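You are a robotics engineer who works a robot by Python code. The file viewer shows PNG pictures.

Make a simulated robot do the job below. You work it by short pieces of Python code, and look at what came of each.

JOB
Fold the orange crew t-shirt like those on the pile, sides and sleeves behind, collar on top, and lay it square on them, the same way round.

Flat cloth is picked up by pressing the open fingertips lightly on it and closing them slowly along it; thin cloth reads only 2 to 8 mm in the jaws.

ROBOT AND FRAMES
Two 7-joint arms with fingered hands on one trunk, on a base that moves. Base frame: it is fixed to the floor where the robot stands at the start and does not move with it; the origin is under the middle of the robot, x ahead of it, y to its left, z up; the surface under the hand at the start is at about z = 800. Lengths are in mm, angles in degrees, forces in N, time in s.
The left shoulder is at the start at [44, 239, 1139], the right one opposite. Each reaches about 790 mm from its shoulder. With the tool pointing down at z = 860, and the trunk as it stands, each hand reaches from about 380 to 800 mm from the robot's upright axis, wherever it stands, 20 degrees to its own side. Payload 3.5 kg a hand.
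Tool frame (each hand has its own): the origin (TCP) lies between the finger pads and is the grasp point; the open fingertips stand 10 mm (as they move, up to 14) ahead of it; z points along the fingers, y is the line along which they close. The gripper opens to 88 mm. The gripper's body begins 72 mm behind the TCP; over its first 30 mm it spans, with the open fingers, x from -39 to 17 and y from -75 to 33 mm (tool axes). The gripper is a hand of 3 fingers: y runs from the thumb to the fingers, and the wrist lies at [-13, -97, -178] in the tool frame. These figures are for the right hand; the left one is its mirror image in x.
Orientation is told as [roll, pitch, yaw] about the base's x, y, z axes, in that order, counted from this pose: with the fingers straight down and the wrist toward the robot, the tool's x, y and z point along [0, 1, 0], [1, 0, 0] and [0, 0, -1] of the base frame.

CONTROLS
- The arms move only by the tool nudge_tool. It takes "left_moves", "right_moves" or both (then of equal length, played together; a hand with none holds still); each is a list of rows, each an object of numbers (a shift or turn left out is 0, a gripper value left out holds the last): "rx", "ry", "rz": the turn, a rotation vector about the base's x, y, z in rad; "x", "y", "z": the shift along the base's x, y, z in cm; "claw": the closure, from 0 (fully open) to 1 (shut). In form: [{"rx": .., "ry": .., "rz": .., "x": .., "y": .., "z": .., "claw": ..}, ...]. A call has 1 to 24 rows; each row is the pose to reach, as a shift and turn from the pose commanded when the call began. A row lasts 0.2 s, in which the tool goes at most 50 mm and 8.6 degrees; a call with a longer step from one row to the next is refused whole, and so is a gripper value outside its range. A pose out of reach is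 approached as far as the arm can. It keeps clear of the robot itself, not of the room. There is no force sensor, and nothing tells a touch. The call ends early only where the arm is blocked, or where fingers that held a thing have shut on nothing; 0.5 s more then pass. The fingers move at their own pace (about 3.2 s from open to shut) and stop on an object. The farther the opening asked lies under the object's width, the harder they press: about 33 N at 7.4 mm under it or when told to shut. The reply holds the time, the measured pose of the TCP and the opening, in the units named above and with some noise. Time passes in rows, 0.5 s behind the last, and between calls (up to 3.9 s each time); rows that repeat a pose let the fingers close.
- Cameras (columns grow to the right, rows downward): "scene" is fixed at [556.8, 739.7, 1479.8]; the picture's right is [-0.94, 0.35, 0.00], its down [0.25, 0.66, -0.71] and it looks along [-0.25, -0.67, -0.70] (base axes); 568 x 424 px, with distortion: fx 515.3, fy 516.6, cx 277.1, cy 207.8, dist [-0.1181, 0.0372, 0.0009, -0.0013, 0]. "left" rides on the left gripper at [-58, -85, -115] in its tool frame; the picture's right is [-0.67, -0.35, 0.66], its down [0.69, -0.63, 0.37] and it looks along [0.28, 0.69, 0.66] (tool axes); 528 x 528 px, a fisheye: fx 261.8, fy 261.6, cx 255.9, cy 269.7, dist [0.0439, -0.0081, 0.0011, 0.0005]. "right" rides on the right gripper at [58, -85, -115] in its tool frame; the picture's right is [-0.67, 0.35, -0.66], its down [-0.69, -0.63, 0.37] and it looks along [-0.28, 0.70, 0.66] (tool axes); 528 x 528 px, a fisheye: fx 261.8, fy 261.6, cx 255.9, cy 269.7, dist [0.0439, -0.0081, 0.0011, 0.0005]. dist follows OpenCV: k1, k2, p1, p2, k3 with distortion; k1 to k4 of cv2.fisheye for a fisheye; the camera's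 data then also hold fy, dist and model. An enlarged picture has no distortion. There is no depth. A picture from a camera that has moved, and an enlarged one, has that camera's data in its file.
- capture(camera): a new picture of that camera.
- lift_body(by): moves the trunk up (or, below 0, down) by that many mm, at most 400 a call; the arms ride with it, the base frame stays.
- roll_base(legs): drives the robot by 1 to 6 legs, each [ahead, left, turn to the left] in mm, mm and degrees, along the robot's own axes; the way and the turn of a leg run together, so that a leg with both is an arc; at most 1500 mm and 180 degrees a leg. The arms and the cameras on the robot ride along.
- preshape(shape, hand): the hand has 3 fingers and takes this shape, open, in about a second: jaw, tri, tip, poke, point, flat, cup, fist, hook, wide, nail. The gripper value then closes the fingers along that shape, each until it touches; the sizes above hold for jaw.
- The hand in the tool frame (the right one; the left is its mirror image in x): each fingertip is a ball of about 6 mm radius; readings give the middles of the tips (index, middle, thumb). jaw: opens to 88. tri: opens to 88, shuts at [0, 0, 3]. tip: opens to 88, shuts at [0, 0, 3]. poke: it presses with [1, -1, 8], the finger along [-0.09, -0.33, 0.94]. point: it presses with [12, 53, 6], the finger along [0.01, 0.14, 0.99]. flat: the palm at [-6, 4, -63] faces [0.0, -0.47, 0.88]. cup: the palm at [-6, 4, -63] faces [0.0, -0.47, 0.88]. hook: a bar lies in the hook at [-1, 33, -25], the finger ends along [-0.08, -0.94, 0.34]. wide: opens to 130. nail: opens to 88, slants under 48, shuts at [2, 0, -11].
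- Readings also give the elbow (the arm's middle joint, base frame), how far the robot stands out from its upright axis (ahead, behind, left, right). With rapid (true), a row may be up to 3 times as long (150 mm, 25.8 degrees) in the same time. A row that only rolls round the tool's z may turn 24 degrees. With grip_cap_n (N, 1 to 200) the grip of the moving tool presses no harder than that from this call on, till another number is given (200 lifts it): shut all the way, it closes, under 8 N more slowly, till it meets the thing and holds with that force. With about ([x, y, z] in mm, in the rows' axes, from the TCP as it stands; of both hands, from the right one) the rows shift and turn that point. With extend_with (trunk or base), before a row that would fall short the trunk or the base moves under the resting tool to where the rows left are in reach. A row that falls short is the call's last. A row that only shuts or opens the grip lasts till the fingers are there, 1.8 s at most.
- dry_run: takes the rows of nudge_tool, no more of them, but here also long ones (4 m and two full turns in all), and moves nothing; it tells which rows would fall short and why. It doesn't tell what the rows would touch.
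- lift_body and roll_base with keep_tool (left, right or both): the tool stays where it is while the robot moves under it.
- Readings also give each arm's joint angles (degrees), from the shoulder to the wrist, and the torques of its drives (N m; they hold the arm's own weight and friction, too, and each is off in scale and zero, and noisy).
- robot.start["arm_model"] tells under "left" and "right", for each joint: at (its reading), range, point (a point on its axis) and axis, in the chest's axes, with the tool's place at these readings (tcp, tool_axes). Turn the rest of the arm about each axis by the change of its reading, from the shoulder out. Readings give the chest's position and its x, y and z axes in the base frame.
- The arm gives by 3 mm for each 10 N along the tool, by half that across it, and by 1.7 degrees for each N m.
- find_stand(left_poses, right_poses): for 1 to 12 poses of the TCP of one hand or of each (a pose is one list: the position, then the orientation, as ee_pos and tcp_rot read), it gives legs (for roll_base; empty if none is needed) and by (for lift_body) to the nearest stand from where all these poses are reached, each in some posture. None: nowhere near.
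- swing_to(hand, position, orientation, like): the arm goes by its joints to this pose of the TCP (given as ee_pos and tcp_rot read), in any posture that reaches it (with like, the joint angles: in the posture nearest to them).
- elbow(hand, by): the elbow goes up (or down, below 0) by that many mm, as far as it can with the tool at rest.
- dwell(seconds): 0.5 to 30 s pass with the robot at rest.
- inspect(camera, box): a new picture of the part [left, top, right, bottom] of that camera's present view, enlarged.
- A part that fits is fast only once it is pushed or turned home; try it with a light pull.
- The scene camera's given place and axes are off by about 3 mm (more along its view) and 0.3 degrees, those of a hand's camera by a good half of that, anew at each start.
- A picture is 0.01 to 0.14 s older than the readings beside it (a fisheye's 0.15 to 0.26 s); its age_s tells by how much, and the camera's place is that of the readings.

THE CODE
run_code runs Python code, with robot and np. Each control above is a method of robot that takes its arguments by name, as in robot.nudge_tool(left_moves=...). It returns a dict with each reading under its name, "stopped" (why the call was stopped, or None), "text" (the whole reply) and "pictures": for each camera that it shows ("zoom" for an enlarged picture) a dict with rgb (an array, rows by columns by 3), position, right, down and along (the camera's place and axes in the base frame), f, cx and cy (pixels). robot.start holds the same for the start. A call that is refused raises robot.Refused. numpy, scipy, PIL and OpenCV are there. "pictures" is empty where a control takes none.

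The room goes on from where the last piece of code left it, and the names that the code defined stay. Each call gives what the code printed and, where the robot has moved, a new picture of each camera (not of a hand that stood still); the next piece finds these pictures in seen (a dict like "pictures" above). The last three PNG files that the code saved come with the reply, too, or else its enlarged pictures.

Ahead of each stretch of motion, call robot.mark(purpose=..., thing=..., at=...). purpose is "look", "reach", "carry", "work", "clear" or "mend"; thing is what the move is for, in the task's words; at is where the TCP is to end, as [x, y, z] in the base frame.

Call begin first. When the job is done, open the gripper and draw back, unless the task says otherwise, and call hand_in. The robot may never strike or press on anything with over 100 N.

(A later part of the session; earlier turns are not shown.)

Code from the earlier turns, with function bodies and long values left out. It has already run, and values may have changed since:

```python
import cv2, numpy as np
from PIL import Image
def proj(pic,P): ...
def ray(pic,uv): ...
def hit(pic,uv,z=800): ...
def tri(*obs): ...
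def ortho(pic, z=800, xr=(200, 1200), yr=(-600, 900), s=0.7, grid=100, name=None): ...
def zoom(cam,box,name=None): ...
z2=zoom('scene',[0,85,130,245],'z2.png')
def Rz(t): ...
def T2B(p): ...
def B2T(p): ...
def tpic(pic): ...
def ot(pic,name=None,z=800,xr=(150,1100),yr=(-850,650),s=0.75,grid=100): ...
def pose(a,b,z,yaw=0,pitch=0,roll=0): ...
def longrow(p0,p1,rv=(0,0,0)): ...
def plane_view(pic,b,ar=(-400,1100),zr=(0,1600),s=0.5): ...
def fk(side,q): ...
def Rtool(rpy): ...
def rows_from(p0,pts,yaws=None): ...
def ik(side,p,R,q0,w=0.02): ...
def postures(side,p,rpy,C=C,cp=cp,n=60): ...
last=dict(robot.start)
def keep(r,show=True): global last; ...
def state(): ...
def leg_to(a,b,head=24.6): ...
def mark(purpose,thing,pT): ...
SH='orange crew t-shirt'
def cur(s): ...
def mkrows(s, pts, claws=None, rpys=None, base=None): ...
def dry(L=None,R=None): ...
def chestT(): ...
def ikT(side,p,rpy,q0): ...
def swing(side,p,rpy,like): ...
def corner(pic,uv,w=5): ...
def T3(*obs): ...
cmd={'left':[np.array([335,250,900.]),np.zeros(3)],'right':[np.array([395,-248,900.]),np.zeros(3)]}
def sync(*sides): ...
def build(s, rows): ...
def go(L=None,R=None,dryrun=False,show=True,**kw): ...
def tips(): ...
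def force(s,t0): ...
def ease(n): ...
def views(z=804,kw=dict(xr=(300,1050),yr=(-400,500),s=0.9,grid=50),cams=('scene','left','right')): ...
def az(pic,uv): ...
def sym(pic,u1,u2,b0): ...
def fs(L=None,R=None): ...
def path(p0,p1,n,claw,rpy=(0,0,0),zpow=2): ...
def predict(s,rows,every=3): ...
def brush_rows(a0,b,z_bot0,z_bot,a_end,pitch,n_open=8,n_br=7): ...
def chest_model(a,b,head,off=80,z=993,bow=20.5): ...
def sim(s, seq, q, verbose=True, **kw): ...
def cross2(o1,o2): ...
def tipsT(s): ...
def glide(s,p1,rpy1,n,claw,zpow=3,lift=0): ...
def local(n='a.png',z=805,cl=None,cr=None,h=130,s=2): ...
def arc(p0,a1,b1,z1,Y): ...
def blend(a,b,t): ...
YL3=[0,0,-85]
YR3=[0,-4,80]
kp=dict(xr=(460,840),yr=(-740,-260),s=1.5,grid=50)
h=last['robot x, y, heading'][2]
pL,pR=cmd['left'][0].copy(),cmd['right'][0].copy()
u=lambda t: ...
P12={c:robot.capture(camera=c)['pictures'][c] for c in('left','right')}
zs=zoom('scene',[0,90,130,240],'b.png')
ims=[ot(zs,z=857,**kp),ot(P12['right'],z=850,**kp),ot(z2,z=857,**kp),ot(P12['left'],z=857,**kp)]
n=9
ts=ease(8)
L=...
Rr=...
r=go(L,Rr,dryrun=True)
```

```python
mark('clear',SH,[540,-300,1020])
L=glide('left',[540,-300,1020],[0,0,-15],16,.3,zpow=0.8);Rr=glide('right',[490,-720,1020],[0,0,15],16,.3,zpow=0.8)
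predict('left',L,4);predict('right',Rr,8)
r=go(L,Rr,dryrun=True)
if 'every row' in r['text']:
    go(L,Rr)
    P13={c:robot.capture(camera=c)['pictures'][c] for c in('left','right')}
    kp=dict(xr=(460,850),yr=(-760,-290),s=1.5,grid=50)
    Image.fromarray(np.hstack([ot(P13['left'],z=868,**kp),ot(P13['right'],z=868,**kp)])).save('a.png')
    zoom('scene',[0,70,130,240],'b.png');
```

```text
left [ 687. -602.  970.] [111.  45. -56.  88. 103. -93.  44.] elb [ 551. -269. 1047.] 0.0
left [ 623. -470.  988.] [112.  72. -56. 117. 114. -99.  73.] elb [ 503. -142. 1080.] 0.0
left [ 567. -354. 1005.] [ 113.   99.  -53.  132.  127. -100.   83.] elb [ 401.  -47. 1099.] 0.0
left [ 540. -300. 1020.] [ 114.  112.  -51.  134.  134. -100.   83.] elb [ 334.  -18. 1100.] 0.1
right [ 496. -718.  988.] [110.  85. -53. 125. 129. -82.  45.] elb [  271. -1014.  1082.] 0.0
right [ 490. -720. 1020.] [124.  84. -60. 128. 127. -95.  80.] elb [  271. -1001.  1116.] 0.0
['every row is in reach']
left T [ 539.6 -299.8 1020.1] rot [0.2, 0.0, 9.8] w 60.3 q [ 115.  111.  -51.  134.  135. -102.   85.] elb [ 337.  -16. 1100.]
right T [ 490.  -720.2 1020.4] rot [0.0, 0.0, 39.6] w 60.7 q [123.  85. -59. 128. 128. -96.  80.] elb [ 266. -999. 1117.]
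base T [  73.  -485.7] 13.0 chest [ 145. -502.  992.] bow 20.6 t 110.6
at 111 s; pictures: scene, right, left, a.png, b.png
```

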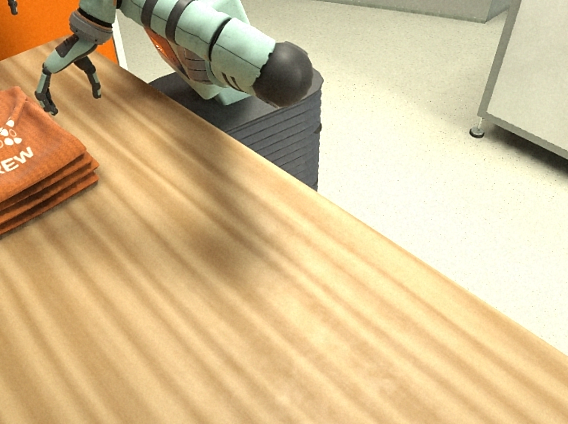

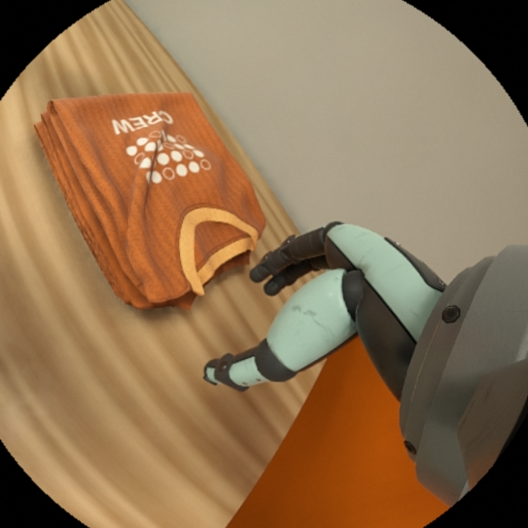

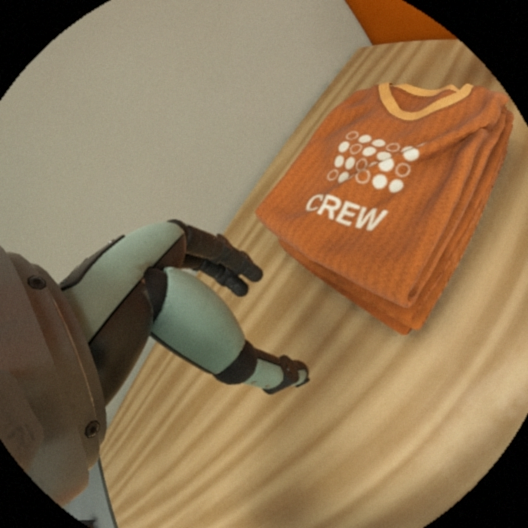

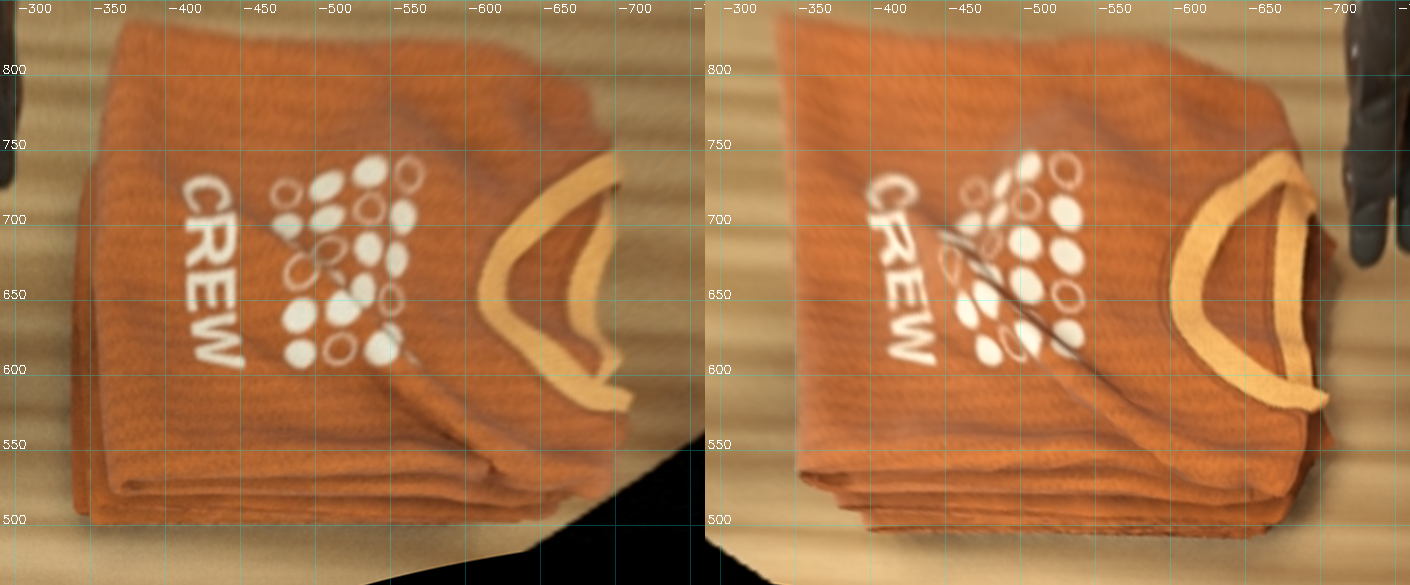

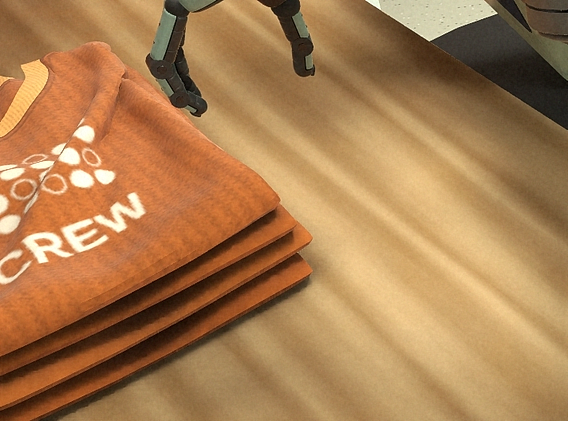

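```python
zl=zoom('left',[245,65,525,345],'a.png');zr=zoom('right',[25,70,280,325],'b.png')
PL,PR=tpic(P13['left']),tpic(P13['right'])
for nm,u,v in(('far crease',(257,213),(193,93)),('near crease',(411,305),(51,100)),('far collar tip',(381,85),(257,236)),('near collar tip',(471,86),(201,293)),('front neck',(412,118),(197,213)),('dot near-low',(396,186),(131,150)),('dot near-top',(411,154),(154,177)),('ring far-top',(352,135),(206,165)),('ring far-low',(333,176),(165,135)),('pile bottom near corner',(406,333),(35,125))):
    p,e=tri((PL,u),(PR,v));print(nm,np.round(p),e)
# plane sweep for the top surface
zs_=np.arange(845,915,2.);kw=dict(xr=(490,840),yr=(-720,-330),s=1.0,grid=0)
def feat(im):
    g=cv2.cvtColor(im,cv2.COLOR_RGB2GRAY).astype('f4');return g-cv2.GaussianBlur(g,(0,0),8)
sc=[]
for z in zs_:
    a,b=feat(ot(zl,z=z,**kw)),feat(ot(zr,z=z,**kw));G=lambda x:cv2.GaussianBlur(x,(0,0),10)
    sc.append(G(a*b)/np.sqrt(G(a*a)*G(b*b)+1e-3))
sc=np.array(sc);Hm=zs_[sc.argmax(0)];Q=sc.max(0)
print('b   ',list(range(-350,-720,-30)))
for a in range(820,500,-25):print(a,[int(Hm[840-a,-330-b]) if Q[840-a,-330-b]>.55 else '  -' for b in range(-350,-720,-30)])
```

```text
far crease [ 803. -371.  889.] [3.9, 3.9]
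near crease [ 523. -368.  880.] [5.4, 5.4]
far collar tip [ 732. -683.  877.] [0.4, 0.4]
near collar tip [ 579. -702.  871.] [2.1, 2.1]
front neck [ 645. -609.  875.] [3.4, 3.4]
dot near-low [ 608. -485.  876.] [0.3, 0.3]
dot near-top [ 614. -538.  877.] [2.2, 2.2]
ring far-top [ 710. -545.  889.] [0.0, 0.0]
ring far-low [ 689. -466.  883.] [8.7, 8.7]
pile bottom near corner [ 520. -344.  816.] [1.3, 1.3]
b    [-350, -380, -410, -440, -470, -500, -530, -560, -590, -620, -650, -680, -710]
820 [897, 893, 877, 879, 873, 871, '  -', 889, 897, '  -', '  -', '  -', '  -']
795 ['  -', 911, 891, 891, 883, 883, 907, 903, '  -', '  -', '  -', '  -', '  -']
770 ['  -', '  -', 901, 907, 877, 889, 881, 879, 887, 889, '  -', 873, '  -']
745 ['  -', '  -', 875, 875, 875, '  -', 889, 887, 881, 885, 881, '  -', '  -']
720 ['  -', '  -', 877, 877, 875, '  -', 891, 889, '  -', 881, 881, 883, '  -']
695 ['  -', '  -', 879, '  -', 877, '  -', 889, 887, 877, 881, 881, '  -', '  -']
670 ['  -', '  -', 871, '  -', '  -', '  -', 889, 883, 875, 871, '  -', 871, '  -']
645 ['  -', '  -', 869, '  -', '  -', '  -', 885, 881, 875, 911, 909, 867, '  -']
620 ['  -', '  -', 871, 873, '  -', '  -', '  -', 879, 877, 911, 909, '  -', '  -']
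595 ['  -', '  -', 873, 875, 875, 877, '  -', 851, '  -', 883, 881, '  -', 873]
570 ['  -', '  -', '  -', '  -', 875, 875, '  -', 889, 889, 883, 879, 875, 873]
545 ['  -', '  -', 893, 893, 891, 891, 891, 885, 887, 885, 883, '  -', '  -']
520 ['  -', '  -', '  -', '  -', 885, 887, 887, 885, 869, 873, '  -', '  -', '  -']
at 111 s; pictures: a.png, b.png
```

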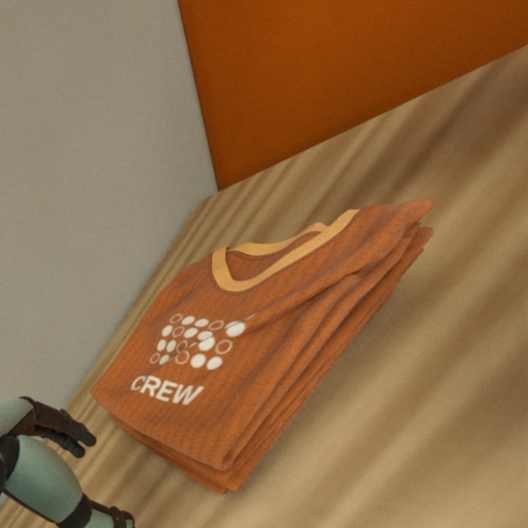

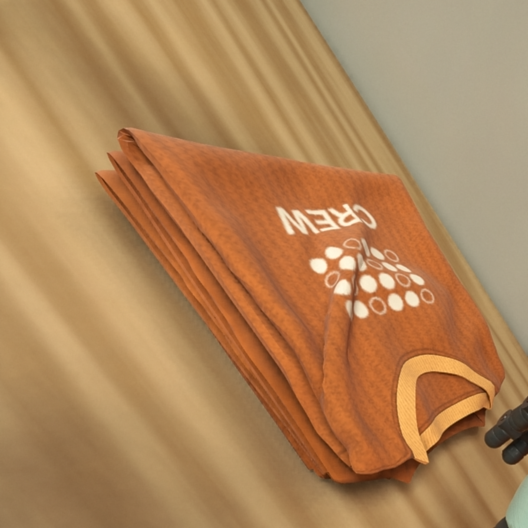

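```python
mark('work',SH,[580,-400,872])
L=glide('left',[580,-425,888],[0,0,-10],10,.5,zpow=1.3)+[[580,-425,879,.5,0,0,-10],[580,-425,875,.5,0,0,-10]]
Rr=glide('right',[562,-650,892],[0,0,10],10,.65,zpow=1.6)+[[562,-650,881,.65,0,0,10],[562,-650,876,.65,0,0,10]]
r=go(L,Rr,dryrun=True)
if 'every row' in r['text']:
    go(L,Rr);tips();print(tipsT('left'),tipsT('right'))
```

```text
['every row is in reach']
left T [ 579.3 -424.9  876.7] rot [0.1, 0.2, 14.3] w 43.7 q [ 105.   78.  -67.  138.  101. -105.  121.] elb [ 486. -108. 1058.]
right T [ 561.1 -650.2  877.6] rot [0.1, -0.2, 34.8] w 30.0 q [111.  63. -72. 126.  94. -88.  98.] elb [ 368. -950. 1060.]
base T [  73.  -485.7] 13.0 chest [ 145. -502.  993.] bow 20.5 t 113.4
left tips [[-5.0, 27.6, 4.1], [10.1, 27.5, 2.9], [-0.1, -28.4, 2.0]] tq [7.35, 3.2, 4.9, -0.93, 0.12, 0.28, -0.09]
right tips [[5.4, 21.5, 4.2], [-10.1, 21.6, 2.7], [1.2, -22.2, 2.1]] tq [8.36, 1.9, 4.42, -0.53, 0.24, 0.1, -0.06]
[[ 605.5 -434.8  872.5]
 [ 608.1 -419.9  873.7]
 [ 551.3 -419.9  874.8]] [[ 581.3 -641.   873.5]
 [ 584.1 -656.3  875. ]
 [ 539.  -652.9  875.4]]
at 113 s; pictures: scene, right, left
```

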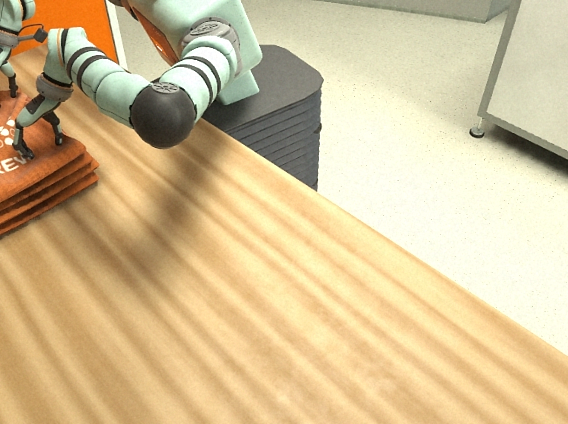

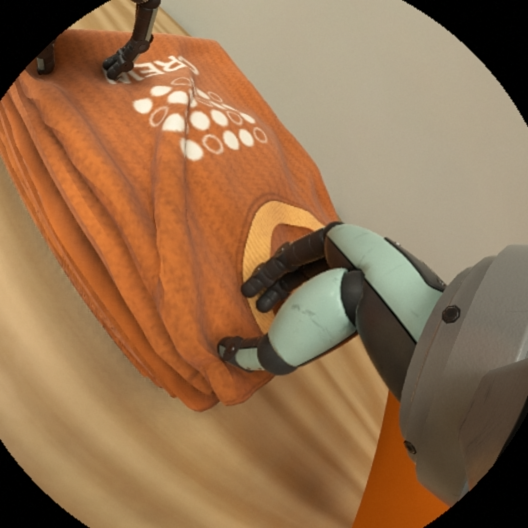

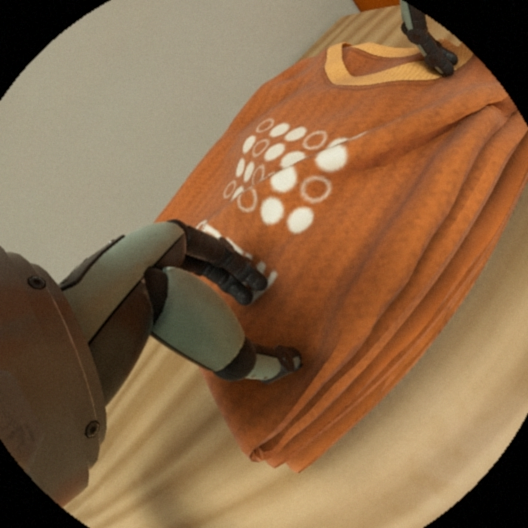

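```python
ts=ease(6)
L=[[580-4*t,-425+25*t,875.3,.5,0,0,-10] for t in ts];Rr=[[562,-650,876,.65,0,0,10] for t in ts]
go(L,Rr);print(tipsT('left'),tipsT('right'))
zoom('scene',[0,70,130,240],'a.png');
```

```text
left T [ 575.5 -401.7  876.8] rot [0.0, 0.2, 14.4] w 43.7 q [ 103.   84.  -65.  141.  100. -101.  117.] elb [ 466.  -84. 1060.]
right T [ 561.5 -650.2  877.1] rot [0.1, -0.2, 34.9] w 32.6 q [111.  63. -72. 126.  94. -88.  97.] elb [ 369. -951. 1059.]
base T [  73.  -485.7] 13.0 chest [ 145. -503.  992.] bow 20.6 t 115.1
[[ 602.6 -411.1  874.4]
 [ 604.9 -397.1  873.1]
 [ 548.  -397.9  874.8]] [[ 581.4 -642.   873.8]
 [ 584.6 -656.2  874.5]
 [ 539.5 -652.9  874.9]]
at 116 s; pictures: scene, right, left, a.png
```

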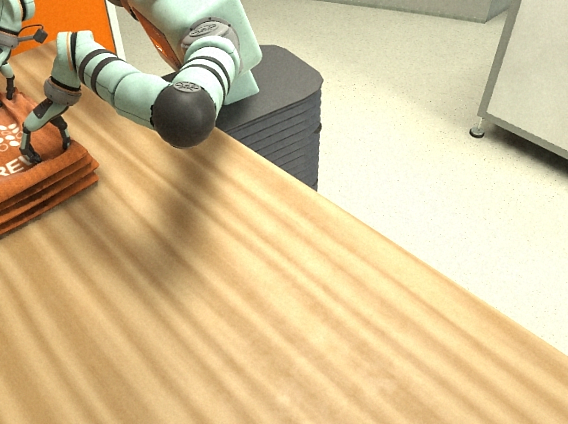

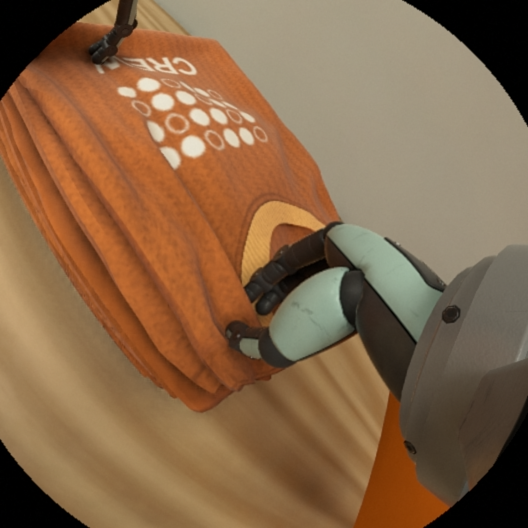

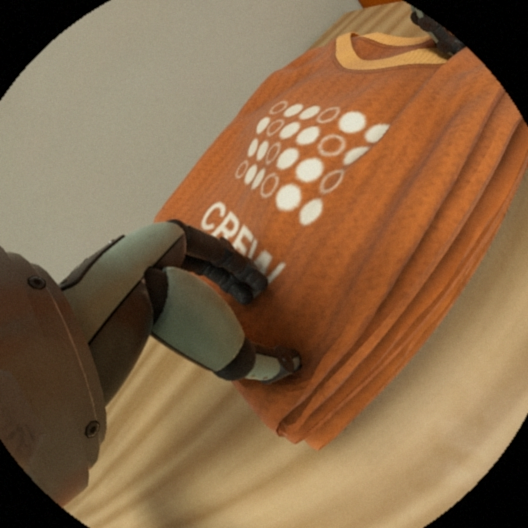

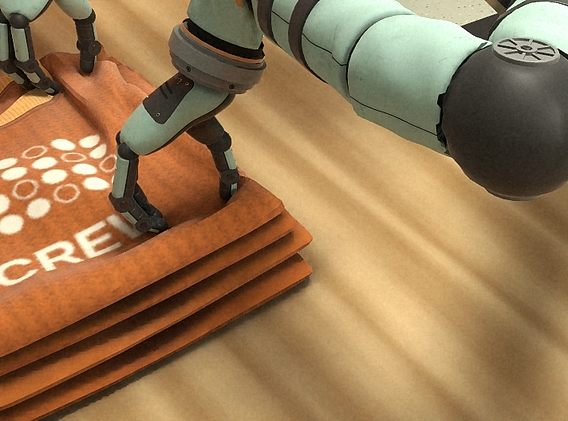

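```python
mark('clear',SH,[540,-300,1020])
def lift_away(s,p1,rpy1,n,c0,c1):
    p0,r0=cmd[s];out=[]
    for i in range(1,n+1):
        t=i/n;w=max(0,(t-0.2)/0.8);u=w*w*(3-2*w)
        p=p0+(np.array(p1)-p0)*u;p[2]=p0[2]+(p1[2]-p0[2])*np.sin(np.pi*t/2)
        out.append(list(p)+[c0+(c1-c0)*w]+list(r0+(np.array(rpy1)-r0)*u))
    return out
L=lift_away('left',[545,-300,1020],[0,0,-15],12,.5,0);Rr=lift_away('right',[490,-720,1020],[0,0,15],12,.65,0)
r=go(L,Rr,dryrun=True)
if 'every row' in r['text']:
    go(L,Rr)
    P14={c:robot.capture(camera=c)['pictures'][c] for c in('left','right')}
    Image.fromarray(np.hstack([ot(P14['left'],z=876,**kp),ot(P14['right'],z=876,**kp)])).save('a.png')
    zoom('scene',[0,70,130,240],'b.png');zr=zoom('right',[25,70,280,325],'c.png')
```

```text
['every row is in reach']
left T [ 544.8 -300.  1019.8] rot [0.1, 0.2, 9.8] w 86.6 q [ 115.  110.  -52.  134.  134. -102.   84.] elb [ 341.  -17. 1100.]
right T [ 489.4 -719.9 1020. ] rot [-0.1, -0.1, 39.7] w 86.6 q [124.  85. -60. 128. 128. -94.  79.] elb [ 263. -999. 1119.]
base T [  73.  -485.7] 13.0 chest [ 145. -502.  992.] bow 20.6 t 118.8
at 119 s; pictures: scene, right, left, a.png, b.png, c.png
```

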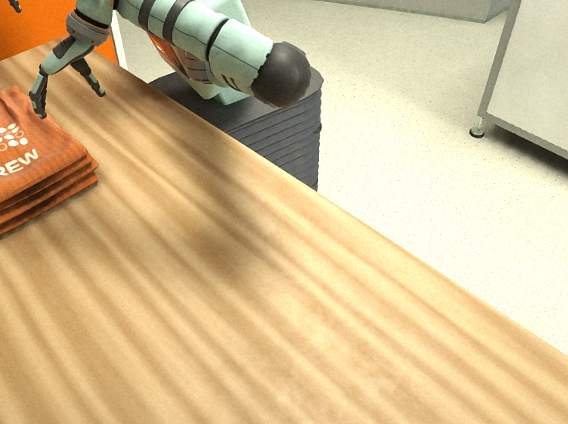

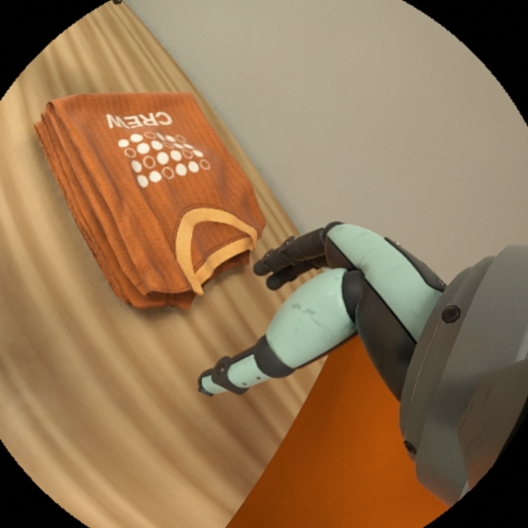

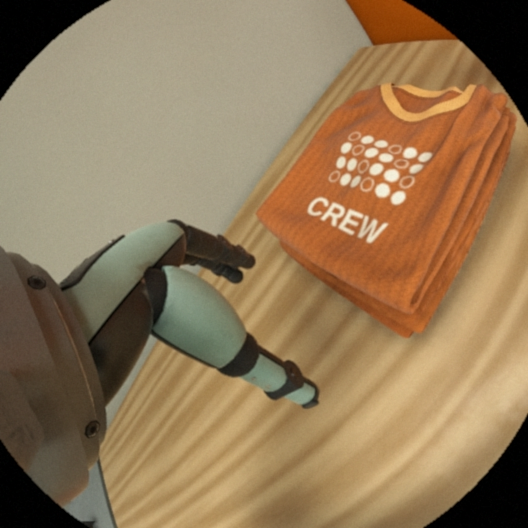

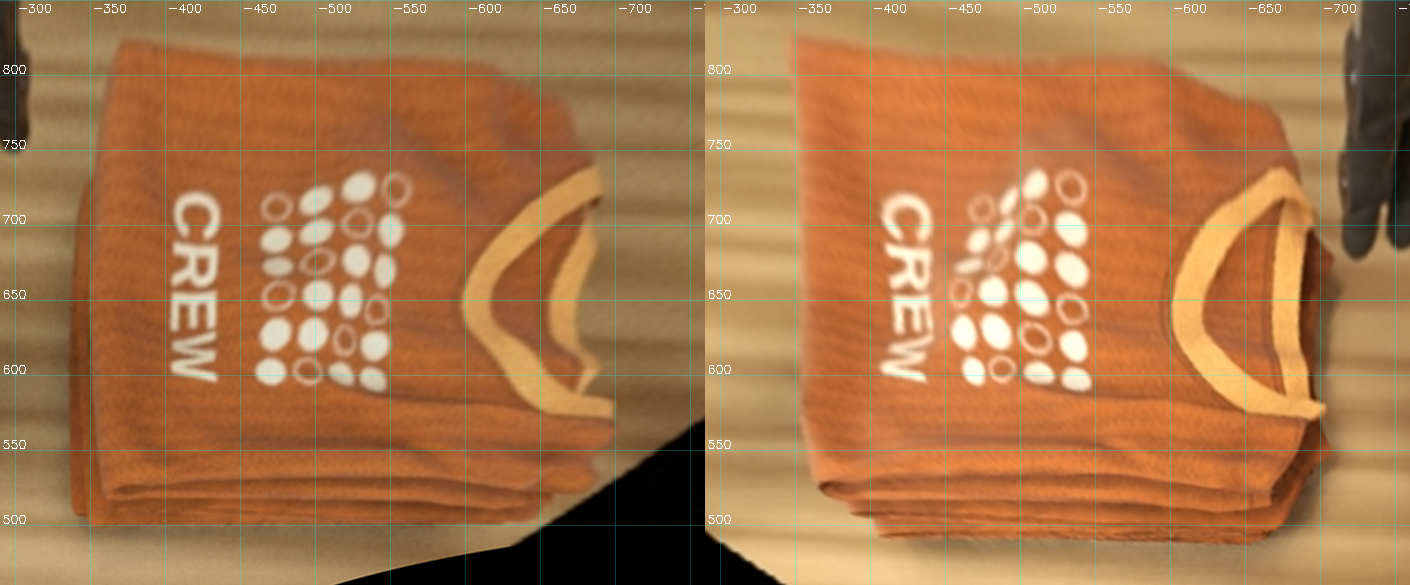

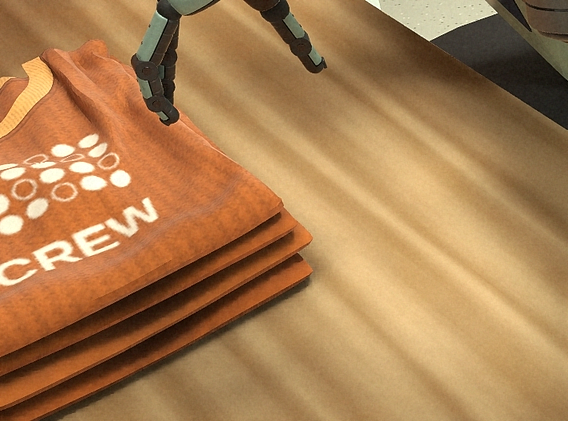

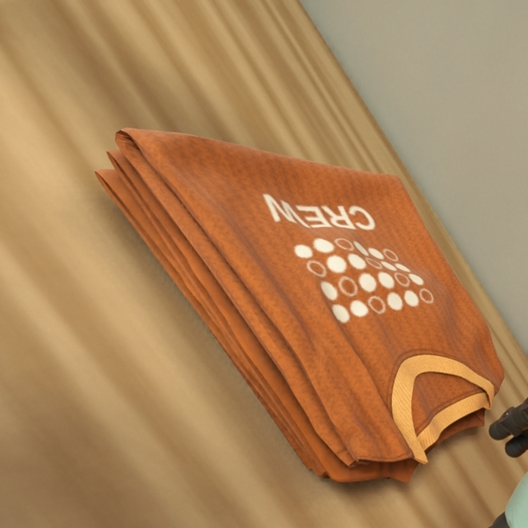

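Request:
hand_in()

```text
Handed in.
```

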